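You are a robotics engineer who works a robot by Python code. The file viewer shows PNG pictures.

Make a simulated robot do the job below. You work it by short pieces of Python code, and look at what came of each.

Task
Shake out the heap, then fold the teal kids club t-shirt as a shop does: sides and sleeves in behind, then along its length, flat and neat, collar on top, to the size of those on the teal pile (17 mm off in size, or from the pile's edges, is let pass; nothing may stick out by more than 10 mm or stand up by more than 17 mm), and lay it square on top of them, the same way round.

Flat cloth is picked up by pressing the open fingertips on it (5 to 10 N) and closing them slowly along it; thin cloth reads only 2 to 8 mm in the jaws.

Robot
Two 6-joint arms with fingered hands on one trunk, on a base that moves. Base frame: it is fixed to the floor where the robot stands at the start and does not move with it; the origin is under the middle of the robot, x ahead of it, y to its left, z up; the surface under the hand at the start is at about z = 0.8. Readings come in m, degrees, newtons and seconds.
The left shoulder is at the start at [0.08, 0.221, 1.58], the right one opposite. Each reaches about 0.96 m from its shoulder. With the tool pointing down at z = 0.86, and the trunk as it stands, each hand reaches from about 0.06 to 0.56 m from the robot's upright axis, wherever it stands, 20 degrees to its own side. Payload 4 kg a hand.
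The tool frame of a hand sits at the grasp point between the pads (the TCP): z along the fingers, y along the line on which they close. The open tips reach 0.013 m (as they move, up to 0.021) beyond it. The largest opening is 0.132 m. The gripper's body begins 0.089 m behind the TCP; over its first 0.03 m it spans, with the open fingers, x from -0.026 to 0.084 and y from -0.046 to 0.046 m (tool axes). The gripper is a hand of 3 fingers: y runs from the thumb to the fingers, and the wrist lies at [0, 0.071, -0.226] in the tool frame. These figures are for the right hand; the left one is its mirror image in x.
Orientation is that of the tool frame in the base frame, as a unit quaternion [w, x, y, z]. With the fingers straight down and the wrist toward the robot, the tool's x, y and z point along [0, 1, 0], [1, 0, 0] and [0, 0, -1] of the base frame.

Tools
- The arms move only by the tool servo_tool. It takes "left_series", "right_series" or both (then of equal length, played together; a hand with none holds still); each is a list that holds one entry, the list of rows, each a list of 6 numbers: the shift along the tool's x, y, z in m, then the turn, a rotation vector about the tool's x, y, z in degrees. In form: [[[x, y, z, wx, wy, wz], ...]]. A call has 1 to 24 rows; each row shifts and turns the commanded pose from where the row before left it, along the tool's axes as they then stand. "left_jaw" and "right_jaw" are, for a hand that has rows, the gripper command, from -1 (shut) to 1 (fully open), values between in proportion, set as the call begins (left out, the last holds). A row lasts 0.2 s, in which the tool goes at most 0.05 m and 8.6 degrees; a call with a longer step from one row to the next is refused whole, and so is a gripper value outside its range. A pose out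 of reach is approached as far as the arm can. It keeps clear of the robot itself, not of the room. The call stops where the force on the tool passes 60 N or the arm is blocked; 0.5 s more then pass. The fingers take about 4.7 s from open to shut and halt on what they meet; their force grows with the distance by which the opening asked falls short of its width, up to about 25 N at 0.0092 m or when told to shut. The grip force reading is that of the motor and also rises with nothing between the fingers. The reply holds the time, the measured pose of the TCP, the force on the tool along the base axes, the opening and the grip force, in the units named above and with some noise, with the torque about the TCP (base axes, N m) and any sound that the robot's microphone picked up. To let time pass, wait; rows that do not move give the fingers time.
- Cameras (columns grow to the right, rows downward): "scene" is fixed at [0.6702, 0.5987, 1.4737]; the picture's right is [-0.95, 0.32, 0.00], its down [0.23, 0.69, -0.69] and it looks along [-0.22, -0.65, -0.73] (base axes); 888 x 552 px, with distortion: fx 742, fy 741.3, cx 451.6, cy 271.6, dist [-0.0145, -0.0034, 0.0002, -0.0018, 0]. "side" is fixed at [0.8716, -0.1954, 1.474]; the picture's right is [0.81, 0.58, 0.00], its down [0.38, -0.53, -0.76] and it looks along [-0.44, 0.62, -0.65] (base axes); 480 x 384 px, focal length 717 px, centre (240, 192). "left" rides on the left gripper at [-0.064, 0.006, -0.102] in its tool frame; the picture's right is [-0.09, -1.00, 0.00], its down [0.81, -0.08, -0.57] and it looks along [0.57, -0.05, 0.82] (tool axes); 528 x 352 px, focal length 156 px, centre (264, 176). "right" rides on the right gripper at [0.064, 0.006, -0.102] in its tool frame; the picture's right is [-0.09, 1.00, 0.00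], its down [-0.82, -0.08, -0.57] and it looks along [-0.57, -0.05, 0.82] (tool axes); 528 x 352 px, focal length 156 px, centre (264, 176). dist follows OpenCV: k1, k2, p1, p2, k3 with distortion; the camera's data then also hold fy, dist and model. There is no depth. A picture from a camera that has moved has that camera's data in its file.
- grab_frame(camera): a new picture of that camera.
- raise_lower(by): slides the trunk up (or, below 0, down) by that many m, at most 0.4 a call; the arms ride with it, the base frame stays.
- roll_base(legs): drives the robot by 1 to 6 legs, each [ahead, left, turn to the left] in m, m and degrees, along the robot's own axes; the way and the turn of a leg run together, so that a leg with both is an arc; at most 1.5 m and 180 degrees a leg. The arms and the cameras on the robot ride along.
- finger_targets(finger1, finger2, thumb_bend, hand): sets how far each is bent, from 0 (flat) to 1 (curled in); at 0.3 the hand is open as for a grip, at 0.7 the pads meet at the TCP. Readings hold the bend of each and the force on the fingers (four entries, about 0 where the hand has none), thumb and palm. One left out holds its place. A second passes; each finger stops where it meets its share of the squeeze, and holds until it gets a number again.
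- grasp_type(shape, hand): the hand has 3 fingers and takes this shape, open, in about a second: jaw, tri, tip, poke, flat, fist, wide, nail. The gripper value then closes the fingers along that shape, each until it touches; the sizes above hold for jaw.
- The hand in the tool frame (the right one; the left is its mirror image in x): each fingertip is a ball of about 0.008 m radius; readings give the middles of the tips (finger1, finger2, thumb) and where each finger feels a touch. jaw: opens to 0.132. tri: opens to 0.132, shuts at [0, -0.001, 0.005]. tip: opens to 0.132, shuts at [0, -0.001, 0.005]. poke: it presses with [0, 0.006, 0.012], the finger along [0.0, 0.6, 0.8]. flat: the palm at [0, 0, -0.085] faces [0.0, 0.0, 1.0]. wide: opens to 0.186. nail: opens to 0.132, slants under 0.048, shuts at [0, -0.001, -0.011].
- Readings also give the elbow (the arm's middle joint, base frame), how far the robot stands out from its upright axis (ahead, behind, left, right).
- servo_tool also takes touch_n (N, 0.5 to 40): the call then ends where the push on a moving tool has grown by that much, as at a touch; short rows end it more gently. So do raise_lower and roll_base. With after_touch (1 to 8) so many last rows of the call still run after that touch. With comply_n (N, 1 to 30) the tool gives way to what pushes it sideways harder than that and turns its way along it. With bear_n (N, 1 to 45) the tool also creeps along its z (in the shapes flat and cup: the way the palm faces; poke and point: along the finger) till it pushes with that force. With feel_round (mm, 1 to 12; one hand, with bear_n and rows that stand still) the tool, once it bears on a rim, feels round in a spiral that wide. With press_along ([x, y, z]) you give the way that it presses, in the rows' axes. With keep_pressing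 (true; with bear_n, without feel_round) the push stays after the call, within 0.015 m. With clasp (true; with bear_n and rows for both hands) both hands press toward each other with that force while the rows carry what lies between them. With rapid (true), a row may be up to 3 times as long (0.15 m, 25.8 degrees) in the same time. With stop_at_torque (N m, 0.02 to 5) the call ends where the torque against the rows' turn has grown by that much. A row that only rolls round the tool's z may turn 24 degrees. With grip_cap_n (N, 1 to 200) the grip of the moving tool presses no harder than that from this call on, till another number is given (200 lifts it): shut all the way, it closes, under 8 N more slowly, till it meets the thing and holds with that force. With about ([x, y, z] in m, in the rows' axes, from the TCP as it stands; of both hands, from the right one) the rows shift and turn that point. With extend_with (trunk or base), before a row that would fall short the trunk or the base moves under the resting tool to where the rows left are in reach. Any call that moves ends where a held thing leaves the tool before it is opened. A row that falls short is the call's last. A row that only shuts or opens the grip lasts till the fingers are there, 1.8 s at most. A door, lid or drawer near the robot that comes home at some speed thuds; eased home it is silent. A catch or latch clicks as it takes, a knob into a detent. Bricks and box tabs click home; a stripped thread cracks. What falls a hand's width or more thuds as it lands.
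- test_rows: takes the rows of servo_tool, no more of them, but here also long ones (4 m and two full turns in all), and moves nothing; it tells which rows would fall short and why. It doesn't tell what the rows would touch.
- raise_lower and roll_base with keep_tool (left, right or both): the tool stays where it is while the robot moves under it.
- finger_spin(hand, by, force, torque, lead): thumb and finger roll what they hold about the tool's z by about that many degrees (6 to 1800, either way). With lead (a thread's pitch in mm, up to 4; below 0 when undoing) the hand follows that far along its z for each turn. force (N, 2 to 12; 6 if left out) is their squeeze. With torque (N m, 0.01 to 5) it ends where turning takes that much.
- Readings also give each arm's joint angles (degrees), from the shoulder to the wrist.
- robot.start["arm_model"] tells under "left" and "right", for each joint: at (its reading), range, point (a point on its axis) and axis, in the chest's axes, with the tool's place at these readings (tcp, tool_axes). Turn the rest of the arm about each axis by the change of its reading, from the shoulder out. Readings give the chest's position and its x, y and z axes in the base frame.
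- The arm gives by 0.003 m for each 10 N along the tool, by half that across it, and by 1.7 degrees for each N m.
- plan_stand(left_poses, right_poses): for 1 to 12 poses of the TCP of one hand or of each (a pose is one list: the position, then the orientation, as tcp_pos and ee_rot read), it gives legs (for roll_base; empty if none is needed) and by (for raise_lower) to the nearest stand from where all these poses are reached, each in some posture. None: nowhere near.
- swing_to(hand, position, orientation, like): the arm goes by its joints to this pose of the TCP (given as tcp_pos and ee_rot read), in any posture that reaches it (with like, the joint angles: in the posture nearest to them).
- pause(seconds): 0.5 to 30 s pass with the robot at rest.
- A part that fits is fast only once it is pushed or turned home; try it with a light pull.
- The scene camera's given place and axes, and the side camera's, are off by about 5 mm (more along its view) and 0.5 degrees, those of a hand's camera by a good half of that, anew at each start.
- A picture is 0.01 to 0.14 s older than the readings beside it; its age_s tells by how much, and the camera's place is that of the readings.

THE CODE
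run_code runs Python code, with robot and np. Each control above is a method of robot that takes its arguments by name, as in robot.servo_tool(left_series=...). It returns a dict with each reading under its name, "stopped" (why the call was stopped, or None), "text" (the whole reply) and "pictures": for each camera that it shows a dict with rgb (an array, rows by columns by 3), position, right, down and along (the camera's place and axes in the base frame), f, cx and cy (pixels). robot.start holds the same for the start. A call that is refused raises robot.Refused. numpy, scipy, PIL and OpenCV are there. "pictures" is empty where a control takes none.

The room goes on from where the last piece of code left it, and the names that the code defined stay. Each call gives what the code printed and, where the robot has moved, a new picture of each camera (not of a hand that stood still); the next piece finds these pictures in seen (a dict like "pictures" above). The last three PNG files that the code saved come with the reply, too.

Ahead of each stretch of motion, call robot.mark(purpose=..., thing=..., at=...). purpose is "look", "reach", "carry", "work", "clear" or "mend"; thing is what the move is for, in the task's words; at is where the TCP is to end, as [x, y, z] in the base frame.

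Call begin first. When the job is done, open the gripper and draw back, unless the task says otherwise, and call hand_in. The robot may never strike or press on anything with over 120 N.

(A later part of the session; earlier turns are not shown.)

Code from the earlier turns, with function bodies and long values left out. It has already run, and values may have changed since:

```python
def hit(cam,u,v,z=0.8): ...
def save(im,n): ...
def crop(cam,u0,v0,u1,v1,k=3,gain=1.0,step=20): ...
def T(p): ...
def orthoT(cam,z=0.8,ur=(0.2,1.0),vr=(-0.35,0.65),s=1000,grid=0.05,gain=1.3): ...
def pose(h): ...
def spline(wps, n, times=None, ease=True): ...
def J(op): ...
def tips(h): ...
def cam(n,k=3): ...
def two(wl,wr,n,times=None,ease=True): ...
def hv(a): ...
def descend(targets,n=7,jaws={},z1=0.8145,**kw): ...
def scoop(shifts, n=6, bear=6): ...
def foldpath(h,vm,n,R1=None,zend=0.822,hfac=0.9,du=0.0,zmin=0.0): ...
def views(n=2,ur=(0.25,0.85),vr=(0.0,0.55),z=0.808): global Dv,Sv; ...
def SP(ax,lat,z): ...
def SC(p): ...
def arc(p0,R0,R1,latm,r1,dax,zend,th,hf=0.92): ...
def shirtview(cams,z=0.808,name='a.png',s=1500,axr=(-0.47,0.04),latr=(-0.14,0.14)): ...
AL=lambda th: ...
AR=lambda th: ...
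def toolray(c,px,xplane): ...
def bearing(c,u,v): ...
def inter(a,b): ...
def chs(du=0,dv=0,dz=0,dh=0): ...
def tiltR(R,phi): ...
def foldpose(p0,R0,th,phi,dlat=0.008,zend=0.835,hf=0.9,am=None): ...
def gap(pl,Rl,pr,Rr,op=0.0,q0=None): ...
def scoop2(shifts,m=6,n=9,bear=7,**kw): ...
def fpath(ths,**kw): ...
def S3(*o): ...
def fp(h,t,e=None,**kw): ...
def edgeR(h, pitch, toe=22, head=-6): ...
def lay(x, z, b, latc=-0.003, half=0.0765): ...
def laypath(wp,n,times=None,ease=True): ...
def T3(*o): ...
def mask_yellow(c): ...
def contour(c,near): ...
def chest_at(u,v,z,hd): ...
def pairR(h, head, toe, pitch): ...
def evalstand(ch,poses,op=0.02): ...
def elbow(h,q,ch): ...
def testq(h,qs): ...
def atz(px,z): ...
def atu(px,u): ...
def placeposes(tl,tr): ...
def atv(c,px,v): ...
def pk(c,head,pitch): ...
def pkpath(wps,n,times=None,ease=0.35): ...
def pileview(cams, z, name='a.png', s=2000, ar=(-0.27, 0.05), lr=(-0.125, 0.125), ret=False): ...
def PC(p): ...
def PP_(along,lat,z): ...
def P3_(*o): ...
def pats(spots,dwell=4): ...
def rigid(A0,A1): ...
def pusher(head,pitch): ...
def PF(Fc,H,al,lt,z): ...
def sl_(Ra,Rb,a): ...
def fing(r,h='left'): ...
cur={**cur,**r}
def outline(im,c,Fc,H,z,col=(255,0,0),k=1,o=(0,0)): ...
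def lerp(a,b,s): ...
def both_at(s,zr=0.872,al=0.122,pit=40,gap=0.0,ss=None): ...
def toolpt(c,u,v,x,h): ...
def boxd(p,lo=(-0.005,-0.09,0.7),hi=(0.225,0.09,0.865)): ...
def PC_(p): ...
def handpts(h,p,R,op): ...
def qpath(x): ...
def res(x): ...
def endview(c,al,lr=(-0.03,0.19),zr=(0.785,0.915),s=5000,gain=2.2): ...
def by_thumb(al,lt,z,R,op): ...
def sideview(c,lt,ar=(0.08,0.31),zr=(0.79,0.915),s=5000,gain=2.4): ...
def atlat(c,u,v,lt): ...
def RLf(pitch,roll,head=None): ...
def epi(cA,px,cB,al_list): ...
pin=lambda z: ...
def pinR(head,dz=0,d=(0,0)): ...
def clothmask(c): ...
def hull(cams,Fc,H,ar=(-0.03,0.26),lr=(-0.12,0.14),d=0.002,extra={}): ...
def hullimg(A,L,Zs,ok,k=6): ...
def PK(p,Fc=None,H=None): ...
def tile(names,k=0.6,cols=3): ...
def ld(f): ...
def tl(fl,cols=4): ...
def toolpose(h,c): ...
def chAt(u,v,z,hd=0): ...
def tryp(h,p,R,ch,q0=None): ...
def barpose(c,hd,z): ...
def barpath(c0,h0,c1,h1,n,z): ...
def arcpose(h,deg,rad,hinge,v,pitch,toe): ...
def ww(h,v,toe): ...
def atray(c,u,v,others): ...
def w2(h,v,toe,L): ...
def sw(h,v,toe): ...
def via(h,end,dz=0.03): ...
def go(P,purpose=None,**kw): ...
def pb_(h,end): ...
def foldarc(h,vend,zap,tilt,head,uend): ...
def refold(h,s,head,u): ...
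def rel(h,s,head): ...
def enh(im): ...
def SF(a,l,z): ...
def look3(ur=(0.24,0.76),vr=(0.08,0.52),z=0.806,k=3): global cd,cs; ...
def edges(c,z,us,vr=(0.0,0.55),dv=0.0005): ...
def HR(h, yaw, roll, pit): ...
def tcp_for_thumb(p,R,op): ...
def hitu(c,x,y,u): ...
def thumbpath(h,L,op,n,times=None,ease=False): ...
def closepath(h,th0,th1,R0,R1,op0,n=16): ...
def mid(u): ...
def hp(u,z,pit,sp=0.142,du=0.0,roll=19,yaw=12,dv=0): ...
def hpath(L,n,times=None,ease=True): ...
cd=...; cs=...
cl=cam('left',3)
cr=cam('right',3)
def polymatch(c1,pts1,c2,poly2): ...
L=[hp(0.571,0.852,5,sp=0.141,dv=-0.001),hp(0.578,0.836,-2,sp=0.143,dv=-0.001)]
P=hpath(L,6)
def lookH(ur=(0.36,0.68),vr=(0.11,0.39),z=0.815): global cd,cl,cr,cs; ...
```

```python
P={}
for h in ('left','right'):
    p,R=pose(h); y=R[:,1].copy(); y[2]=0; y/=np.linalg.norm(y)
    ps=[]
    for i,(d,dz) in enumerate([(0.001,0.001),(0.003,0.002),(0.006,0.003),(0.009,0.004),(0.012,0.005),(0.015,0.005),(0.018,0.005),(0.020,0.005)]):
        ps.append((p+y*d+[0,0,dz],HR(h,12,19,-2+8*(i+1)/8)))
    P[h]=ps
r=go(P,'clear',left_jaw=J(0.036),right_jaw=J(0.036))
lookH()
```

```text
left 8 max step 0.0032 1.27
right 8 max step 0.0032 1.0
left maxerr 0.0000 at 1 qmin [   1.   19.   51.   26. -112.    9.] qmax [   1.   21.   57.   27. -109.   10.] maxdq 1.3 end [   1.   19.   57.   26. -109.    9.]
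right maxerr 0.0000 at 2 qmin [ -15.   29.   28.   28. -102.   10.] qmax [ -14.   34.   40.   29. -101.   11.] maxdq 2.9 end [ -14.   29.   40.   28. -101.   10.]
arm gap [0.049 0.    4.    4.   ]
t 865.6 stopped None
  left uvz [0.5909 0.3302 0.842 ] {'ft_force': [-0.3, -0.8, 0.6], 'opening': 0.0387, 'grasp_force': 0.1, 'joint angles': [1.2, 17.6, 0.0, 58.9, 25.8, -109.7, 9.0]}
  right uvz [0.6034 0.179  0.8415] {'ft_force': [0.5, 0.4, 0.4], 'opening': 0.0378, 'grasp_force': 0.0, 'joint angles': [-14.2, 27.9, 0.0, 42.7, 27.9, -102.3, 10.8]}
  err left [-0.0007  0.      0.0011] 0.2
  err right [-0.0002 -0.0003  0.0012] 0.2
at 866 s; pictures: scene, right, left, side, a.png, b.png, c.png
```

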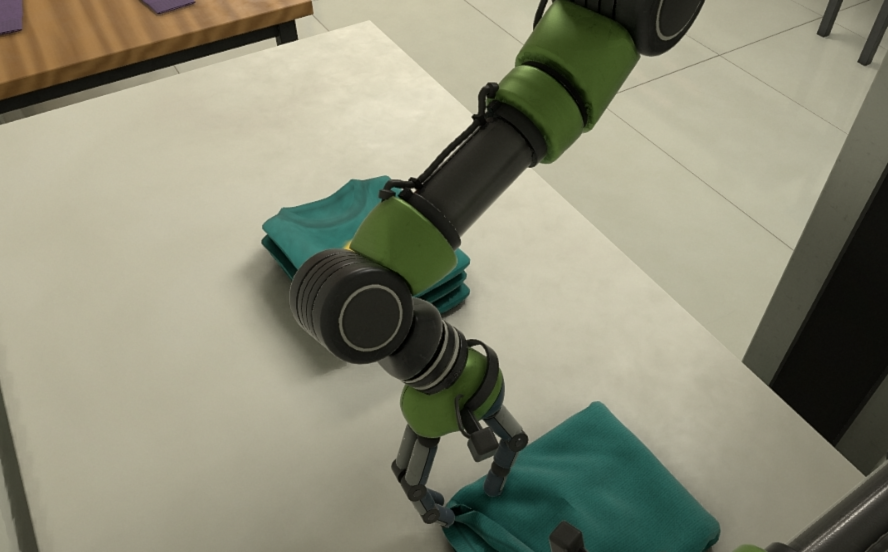

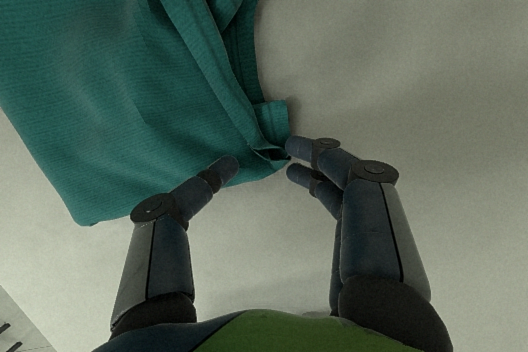

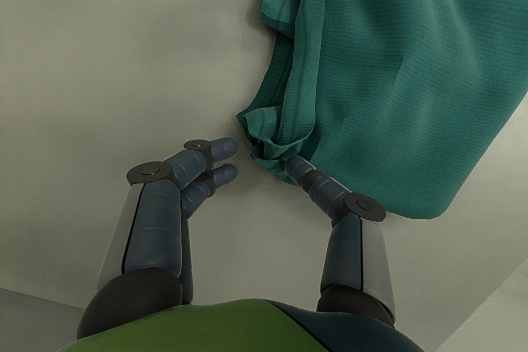

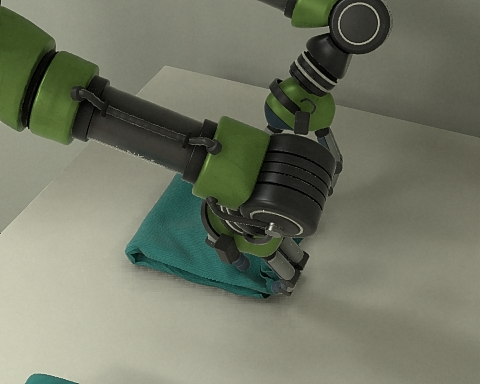

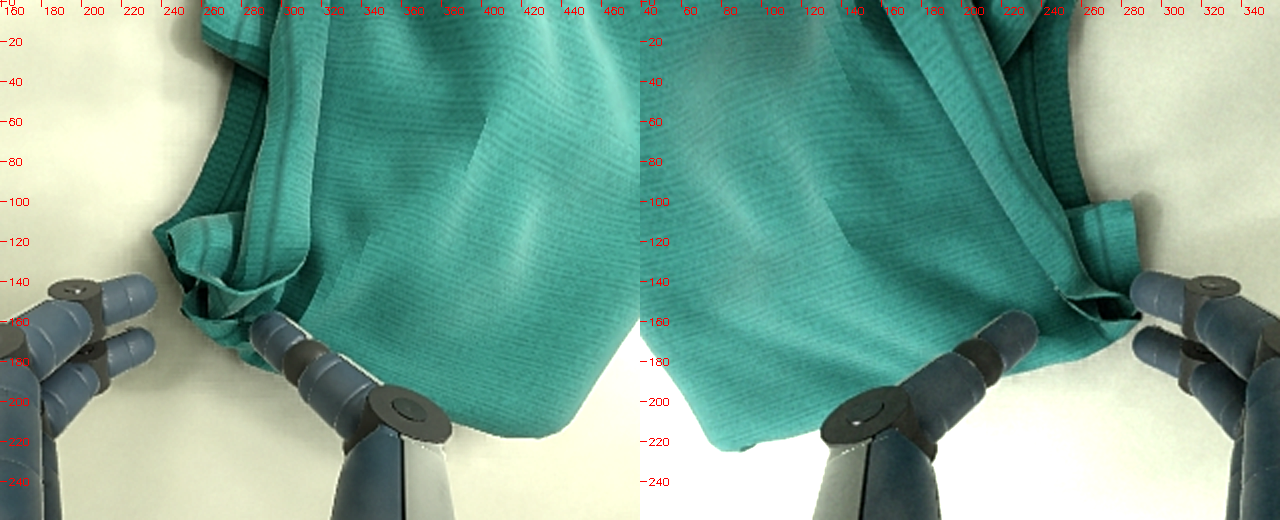

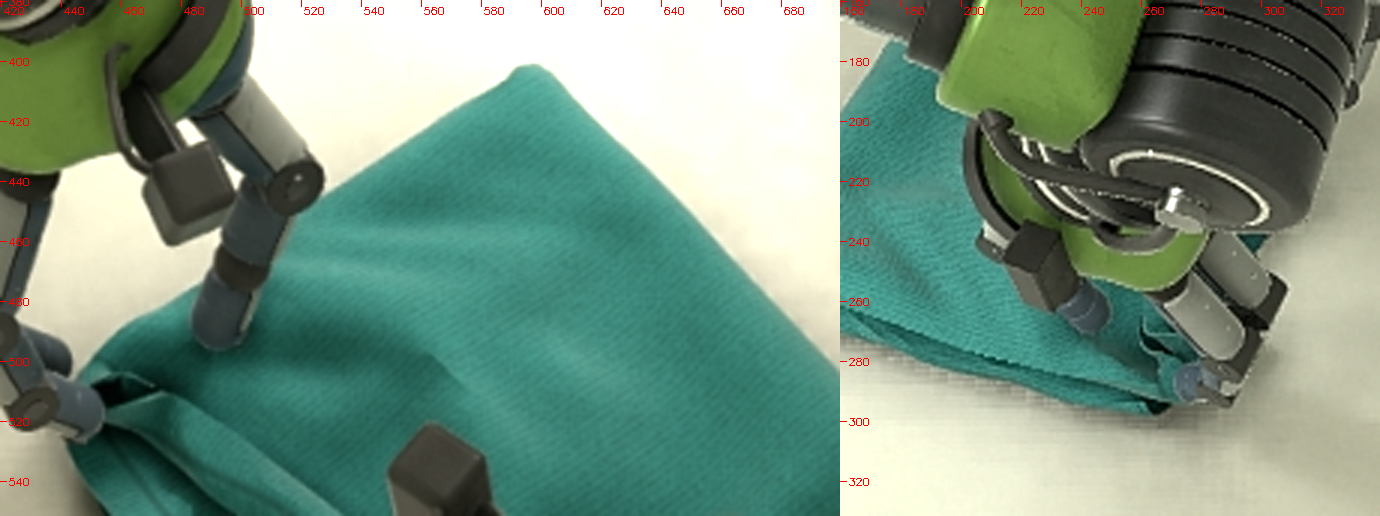

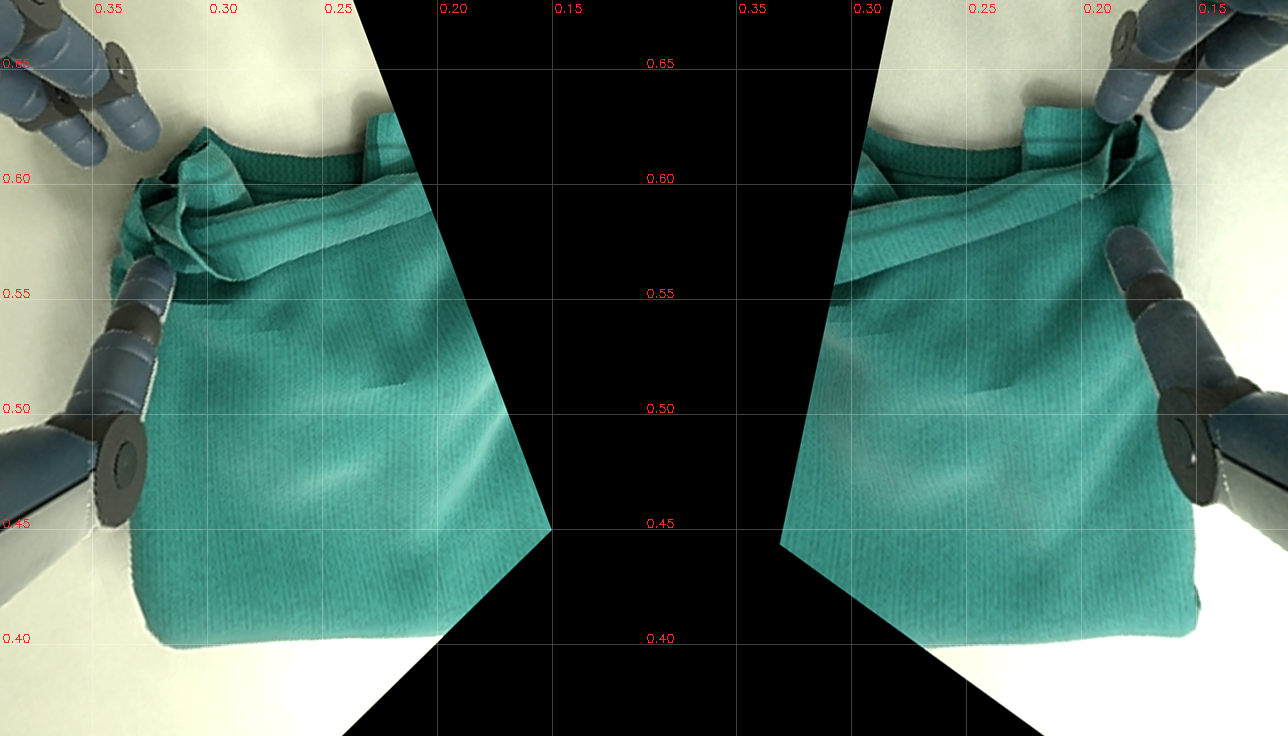

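```python
save(crop(cr,180,20,340,200,6,1.9,10),'a.png')
save(crop(cl,210,0,350,200,6,2.1,10),'b.png')
save(np.hstack([crop(cs,420,460,560,552,6,1.7,10),crop(cd,220,230,312,322,6,1.7,10)]),'c.png')
```

```text
at 866 s; pictures: a.png, b.png, c.png
```

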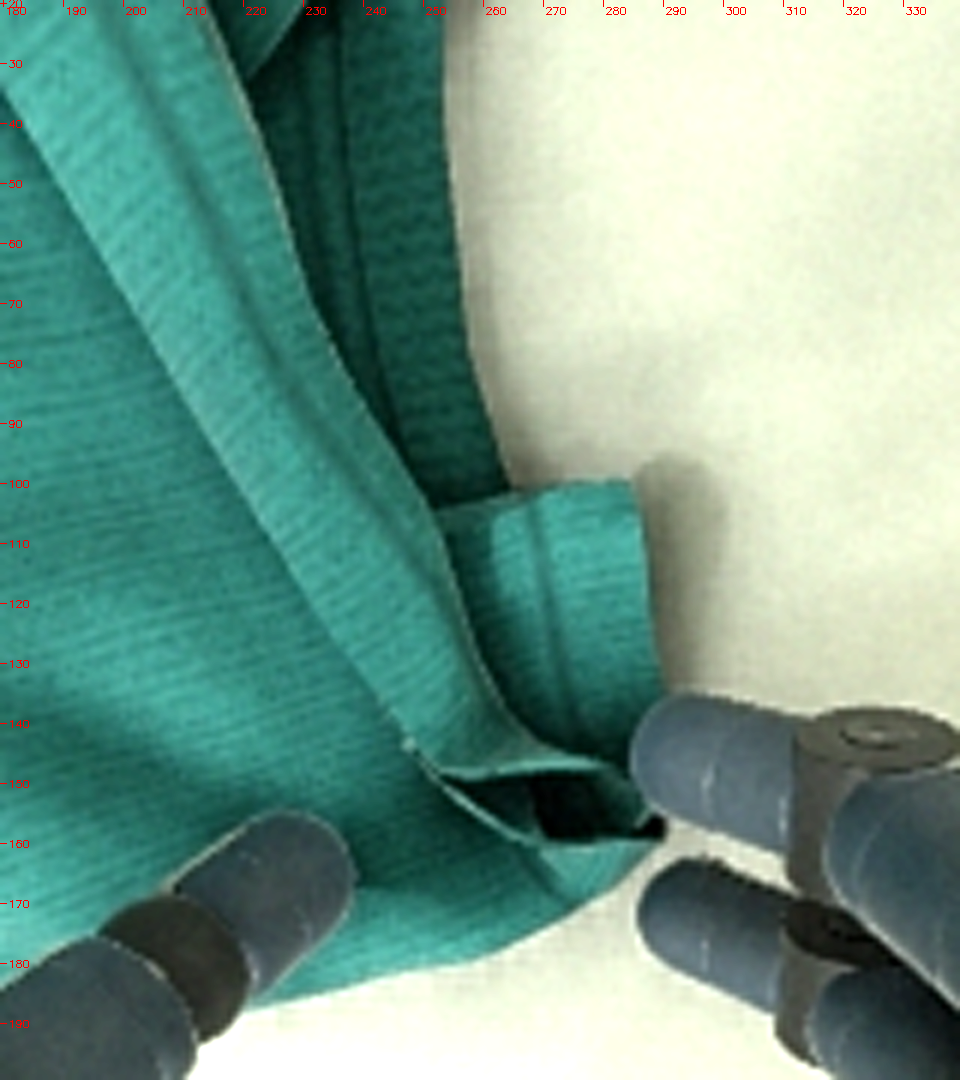

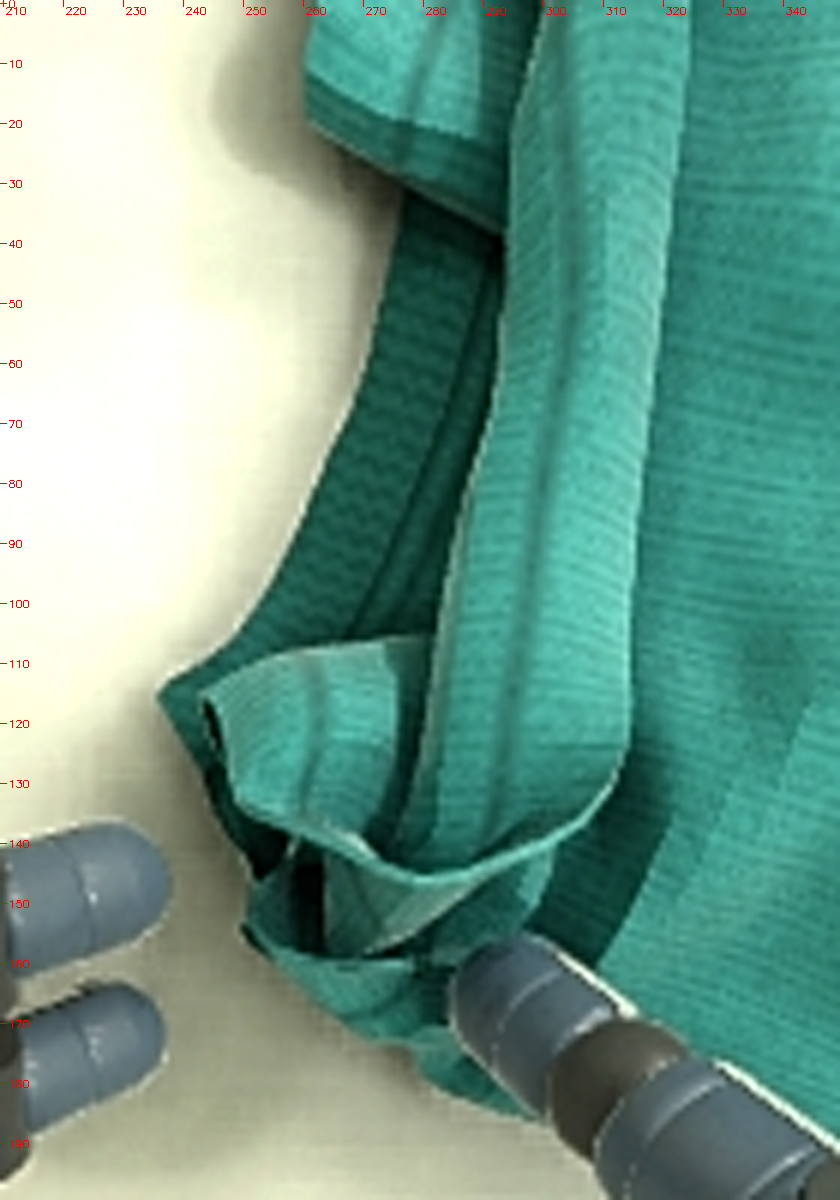

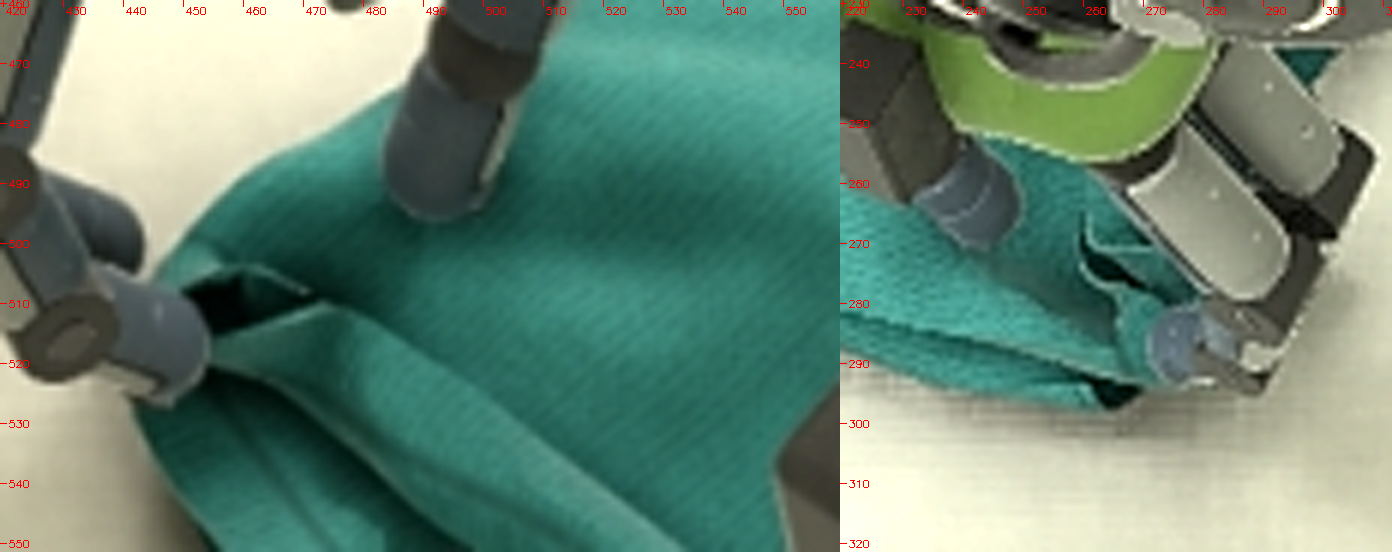

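```python
print('R flap corner',T3((cr,285,100),(cl,260,19)),T3((cr,285,100),(cl,260,12)))
print('R hem peak',T3((cr,248,144),(cs,473,510),(cd,260.5,265)))
print('R hem b',T3((cr,270,159),(cs,460,503.5),(cd,265,277)))
print('R corner',T3((cr,289,158),(cd,271,294)))
print('R shoulder corner',T3((cd,263,297),(cs,451,505)), np.round(hitu(cd,263,297,0.802),4))
for nm,c,pts,z in (('crease',cr,[(215,22),(231,70),(252,103),(262,135)],0.825),('hemedge',cr,[(180,33),(205,80),(230,120),(248,144)],0.835),('creaseL',cl,[(300,0),(293,50),(285,95),(276,140)],0.825),('hemL',cl,[(325,0),(318,60),(314,120),(305,138),(280,146)],0.835),('lflap',cl,[(243,116),(250,134),(280,106),(250,153),(268,172)],0.83),('neckL',cl,[(236,115),(251,146)],0.807)):
    print(nm,[np.round(hitu(c,*p,z)[:2],3).tolist() for p in pts])
print('fold edge',[np.round(hitu(cs,*p,0.82)[:2],3).tolist() for p in [(602,403),(640,442),(680,484),(718,527)]],[np.round(hitu(cd,*p,0.82)[:2],3).tolist() for p in [(125,250),(145,218),(165,190)]])
for h in ('left','right'):
    p,R=pose(h); print(h,[np.round(p+R@np.array(t),4).tolist() for t in cur[h+'_fingertips']])
```

```text
R flap corner (array([0.6331, 0.225 , 0.8057]), [2.3, 2.6]) (array([0.6327, 0.2241, 0.8117]), [1.7, 2.0])
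R hem peak (array([0.599 , 0.1943, 0.8328]), [3.2, 4.9, 1.8])
R hem b (array([0.6099, 0.1804, 0.8308]), [2.0, 0.7, 1.2])
R corner (array([0.6246, 0.1732, 0.8148]), [5.0, 3.8])
R shoulder corner (array([0.6116, 0.1684, 0.8079]), [0.2, 0.3]) [ 0.802  -0.3476  1.4415]
crease [[0.825, -0.776], [0.825, -0.543], [0.825, -1.075], [0.825, 0.319]]
hemedge [[0.835, -0.207], [0.835, -0.1], [0.835, 0.054], [0.835, 0.287]]
creaseL [[0.825, -2.151], [0.825, -9.973], [0.825, 1.935], [0.825, 0.283]]
hemL [[0.835, 3.406], [0.835, 1.129], [0.835, 0.48], [0.835, 0.372], [0.835, 0.238]]
lflap [[0.83, 0.23], [0.83, 0.396], [0.83, 1.733], [0.83, 1.052], [0.83, -0.166]]
neckL [[0.807, 0.262], [0.807, 0.697]]
fold edge [[0.82, 0.48], [0.82, 0.474], [0.82, 0.468], [0.82, 0.462]] [[0.82, -0.386], [0.82, -0.387], [0.82, -0.388]]
left [[0.6198, 0.3251, 0.8424], [0.6152, 0.3474, 0.8346], [0.5646, 0.3214, 0.8377]]
right [[0.6311, 0.1893, 0.8423], [0.6279, 0.1667, 0.8332], [0.5762, 0.1831, 0.8373]]
at 866 s; pictures: none, as the robot has not moved
```

```python
def hz(c,x,y,z): return T(hit(c,x,y,z))
for nm,c,pts,z in (('crease',cr,[(215,22),(231,70),(252,103),(262,135)],0.82),('hemedge',cr,[(180,33),(205,80),(230,120),(248,144)],0.832),('creaseL',cl,[(300,0),(293,50),(285,95),(276,140)],0.82),('hemL',cl,[(325,0),(318,60),(314,120),(305,138),(280,146)],0.832),('lflap',cl,[(243,116),(250,134),(280,106),(250,153),(268,172)],0.825),('neckL',cl,[(236,115),(251,146)],0.807)):
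    print(nm,[np.round(hz(c,*p,z)[:2],3).tolist() for p in pts])
print('fold edge',[np.round(hz(cs,*p,0.82)[:2],3).tolist() for p in [(602,403),(640,442),(680,484),(718,527)]],[np.round(hz(cd,*p,0.82)[:2],3).tolist() for p in [(125,250),(145,218),(165,190)]])
save(np.vstack([crop(cs,420,380,740,552,4,1.6,20)]),'a.png')
save(crop(cd,110,160,320,320,6,1.6,20),'b.png')
```

```text
crease [[0.592, 0.284], [0.596, 0.252], [0.606, 0.226], [0.609, 0.2]]
hemedge [[0.569, 0.276], [0.577, 0.246], [0.588, 0.216], [0.597, 0.196]]
creaseL [[0.605, 0.212], [0.598, 0.242], [0.591, 0.273], [0.585, 0.308]]
hemL [[0.589, 0.215], [0.579, 0.247], [0.564, 0.284], [0.565, 0.299], [0.581, 0.311]]
lflap [[0.617, 0.3], [0.608, 0.311], [0.592, 0.283], [0.602, 0.326], [0.582, 0.336]]
neckL [[0.627, 0.301], [0.604, 0.322]]
fold edge [[0.422, 0.158], [0.419, 0.214], [0.416, 0.269], [0.416, 0.319]] [[0.424, 0.159], [0.418, 0.222], [0.415, 0.284]]
at 866 s; pictures: a.png, b.png
```

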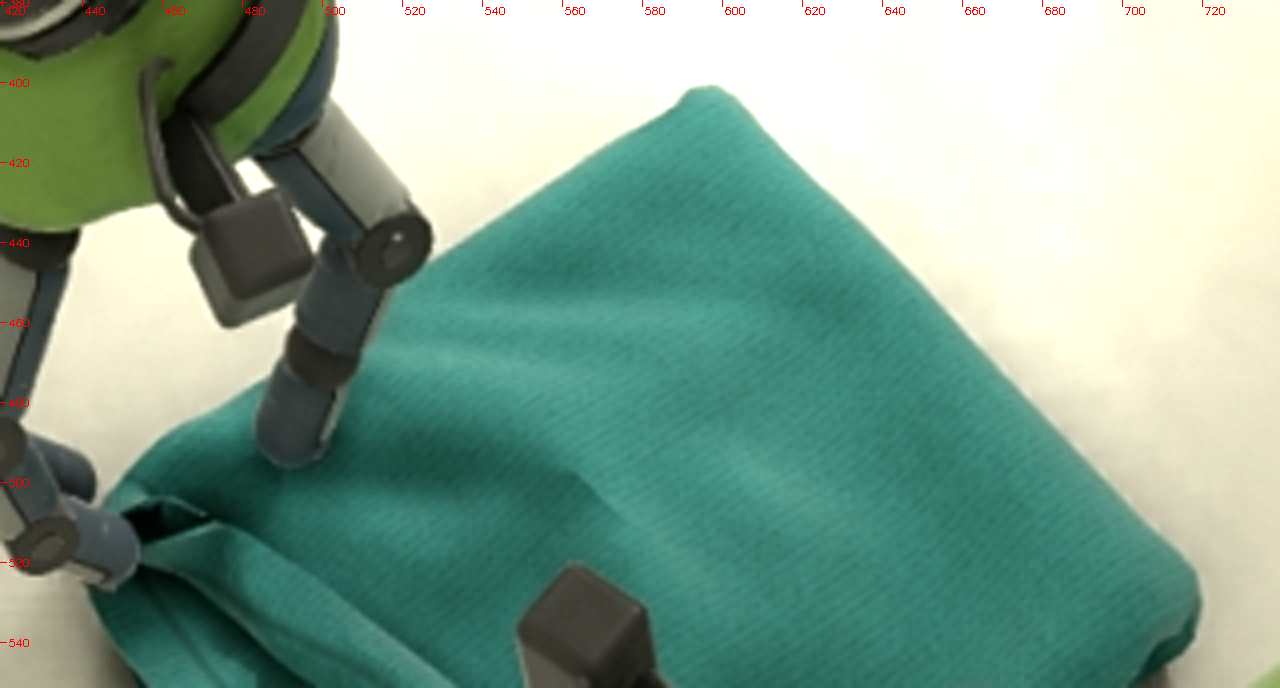

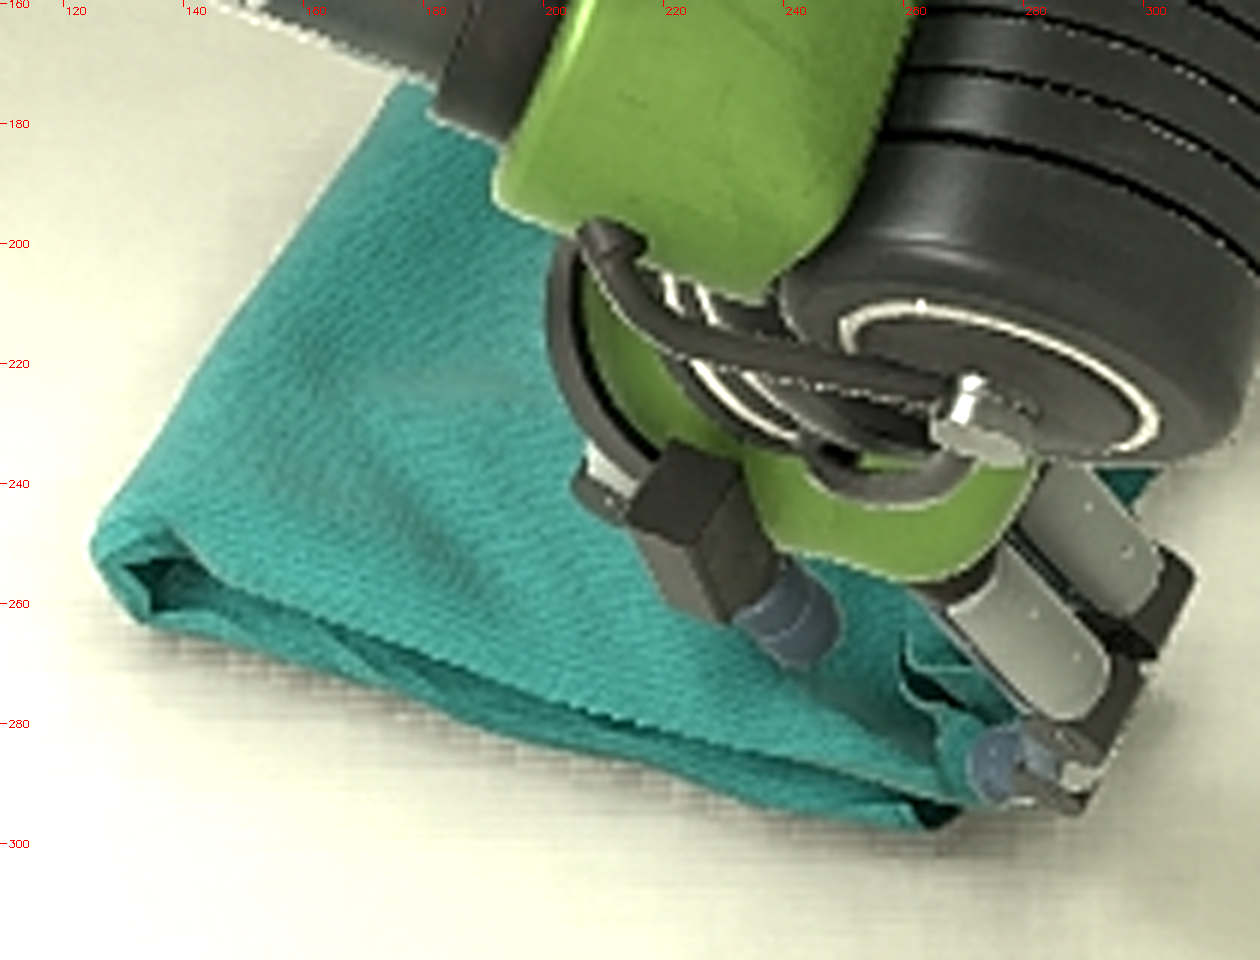

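```python
A={'left':(np.array([0.587,0.319,0.8355]),HR('left',12,19,0)),'right':(np.array([0.602,0.188,0.832]),HR('right',12,16,0))}
P={h:spline([pose(h),A[h]],3,None,True) for h in A}
r=go(P,'mend')
lookH()
for h in ('left','right'):
    p,R=pose(h); print(h,[np.round(p+R@np.array(t),4).tolist() for t in cur[h+'_fingertips']],cur[h+'_finger forces'])
```

```text
left 3 max step 0.0058 2.6
right 3 max step 0.0056 2.88
left maxerr 0.0000 at 1 qmin [   0.   20.   47.   26. -110.    9.] qmax [   1.   24.   55.   27. -109.   10.] maxdq 4.4 end [   0.   24.   47.   27. -110.   10.]
right maxerr 0.0031 at 2 qmin [ -16.   32.   12.   27. -100.    9.] qmax [-15.  43.  35.  28. -93.  11.] maxdq 12.2 end [-16.  43.  12.  27. -93.   9.]
arm gap [0.031 2.    4.    4.   ]
t 866.8 stopped None
  left uvz [0.5874 0.3188 0.8354] {'ft_force': [-0.3, -0.8, 0.6], 'opening': 0.0387, 'grasp_force': 0.9, 'joint angles': [0.0, 22.2, 0.0, 49.7, 27.0, -110.2, 10.6]}
  right uvz [0.6017 0.1877 0.8315] {'ft_force': [0.6, 0.6, 0.0], 'opening': 0.0378, 'grasp_force': 0.1, 'joint angles': [-15.9, 44.0, 0.0, 9.9, 26.9, -91.9, 8.4]}
  err left [ 0.0004 -0.0002 -0.0001] 0.4
  err right [-0.0003 -0.0003 -0.0005] 0.2
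left [[0.6162, 0.3138, 0.833], [0.6109, 0.336, 0.8255], [0.5608, 0.3099, 0.8338]] [0.0, 0.0, 0.0, 0.1, 0.0, 0.0]
right [[0.6294, 0.1976, 0.829], [0.6252, 0.1746, 0.8216], [0.5742, 0.1918, 0.8298]] [0.1, 0.1, 0.0, 0.0, 0.1, 0.1]
at 867 s; pictures: scene, right, left, side, a.png, b.png, c.png
```

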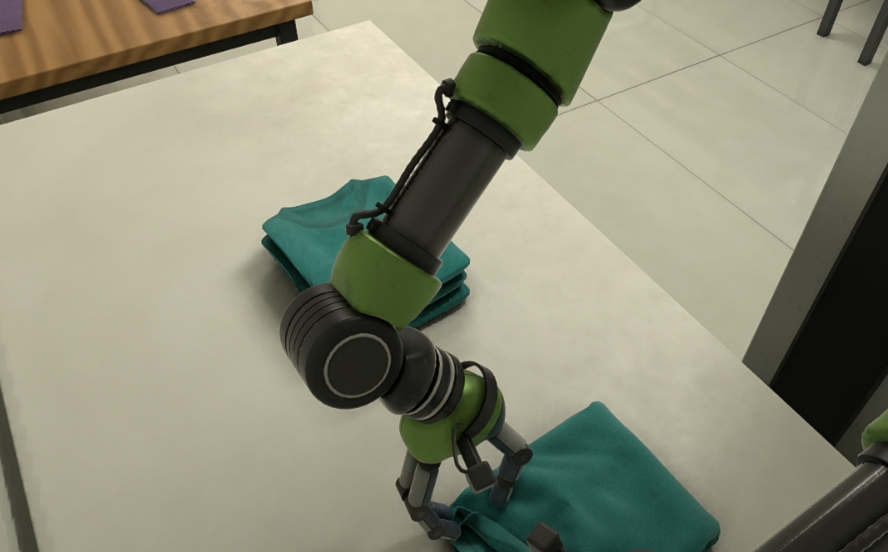

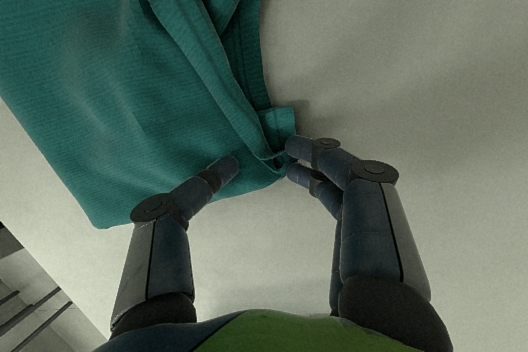

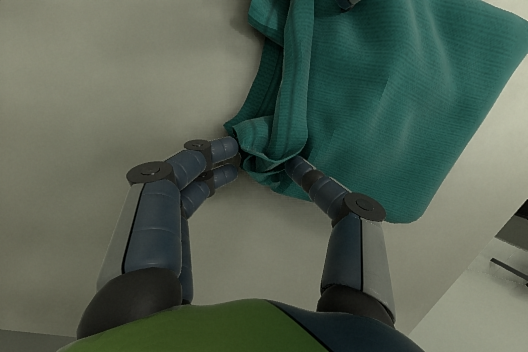

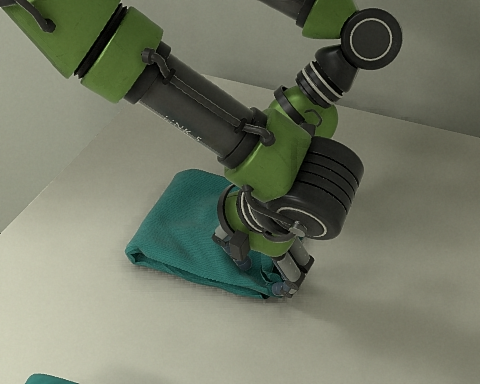

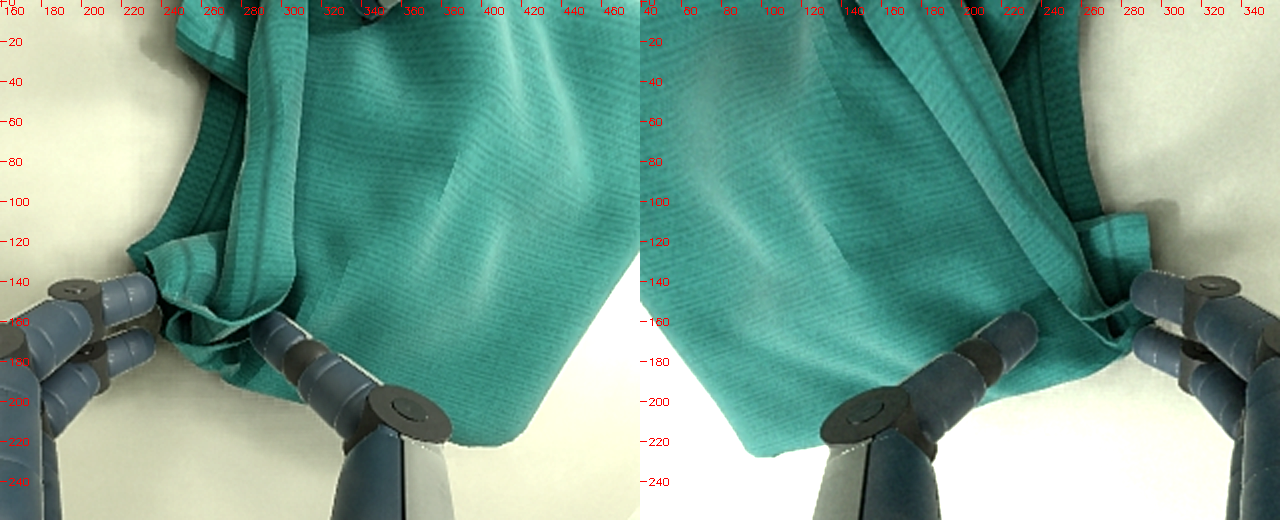

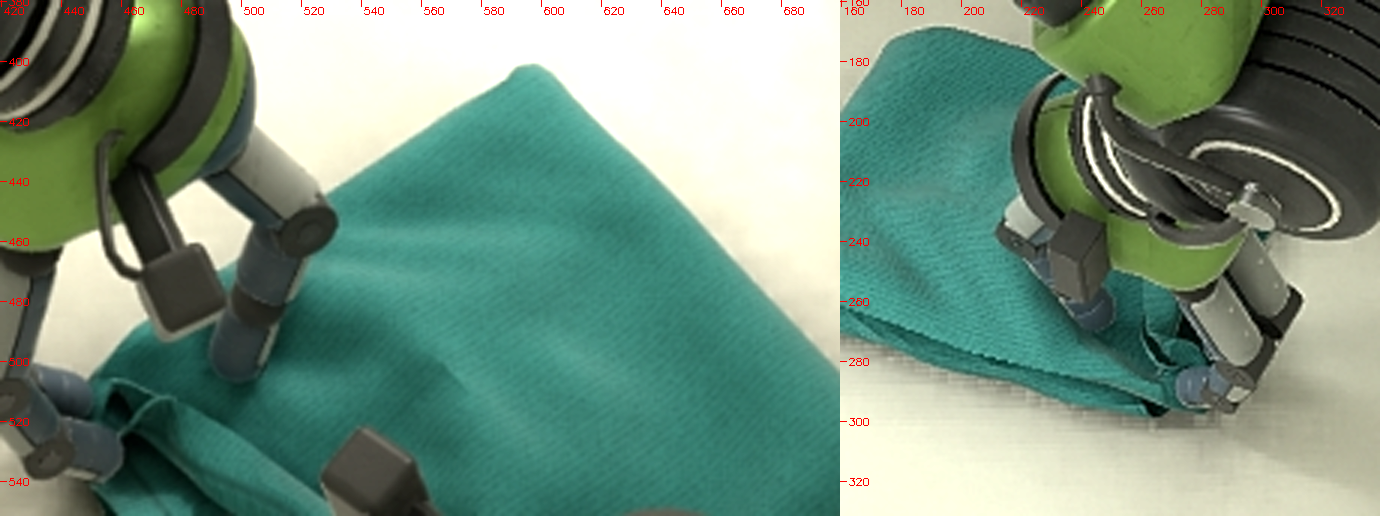

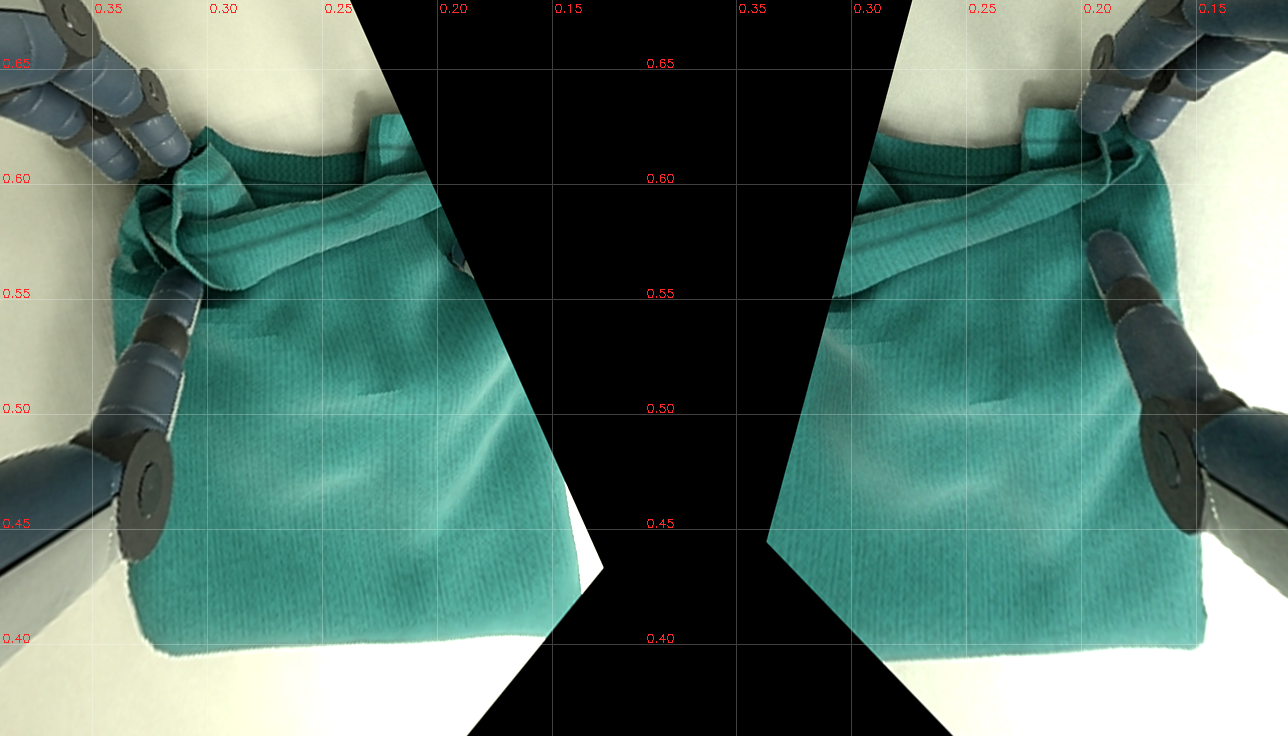

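```python
A={'left':(np.array([0.584,0.319,0.8365]),HR('left',12,19,0)),'right':(np.array([0.600,0.187,0.8315]),HR('right',12,16,1))}
P={h:spline([pose(h),A[h]],6,None,True)+[A[h]]*2 for h in A}
r=go(P,'mend',left_jaw=-1,right_jaw=-1)
lookH()
for h in ('left','right'):
    p,R=pose(h); print(h,[np.round(p+R@np.array(t),4).tolist() for t in cur[h+'_fingertips']],cur[h+'_finger forces'])
```

```text
left 8 max step 0.0008 0.1
right 8 max step 0.0004 0.22
left maxerr 0.0000 at 3 qmin [   0.   23.   48.   27. -110.   10.] qmax [   0.   23.   49.   27. -110.   10.] maxdq 1.9 end [   0.   23.   49.   27. -110.   10.]
right maxerr 0.0024 at 0 qmin [-16.  41.  12.  27. -94.   9.] qmax [-16.  43.  17.  27. -92.  10.] maxdq 4.7 end [-16.  41.  17.  27. -94.  10.]
arm gap [0.031 0.    4.    4.   ]
t 869.9 stopped None
  left uvz [0.584  0.3187 0.8363] {'ft_force': [-0.3, -0.5, 0.7], 'opening': 0.0066, 'grasp_force': 25.1, 'joint angles': [0.2, 21.8, 0.0, 50.5, 27.4, -110.9, 10.6]}
  right uvz [0.6    0.1875 0.8318] {'ft_force': [1.0, 0.1, 0.7], 'opening': 0.0, 'grasp_force': 24.8, 'joint angles': [-16.1, 36.2, 0.0, 26.1, 27.0, -98.3, 12.1]}
  err left [ 0.     -0.0003 -0.0002] 0.3
  err right [-0.      0.0005  0.0003] 0.1
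left [[0.5941, 0.3091, 0.8358], [0.5884, 0.3302, 0.8285], [0.5804, 0.3181, 0.8376]] [0.0, 0.1, 0.1, 0.0, 0.0, 0.0]
right [[0.6012, 0.2001, 0.8305], [0.5982, 0.1766, 0.8239], [0.6, 0.1882, 0.8303]] [0.0, 0.1, 0.1, 0.0, 0.0, 0.1]
at 870 s; pictures: scene, right, left, side, a.png, b.png, c.png
```

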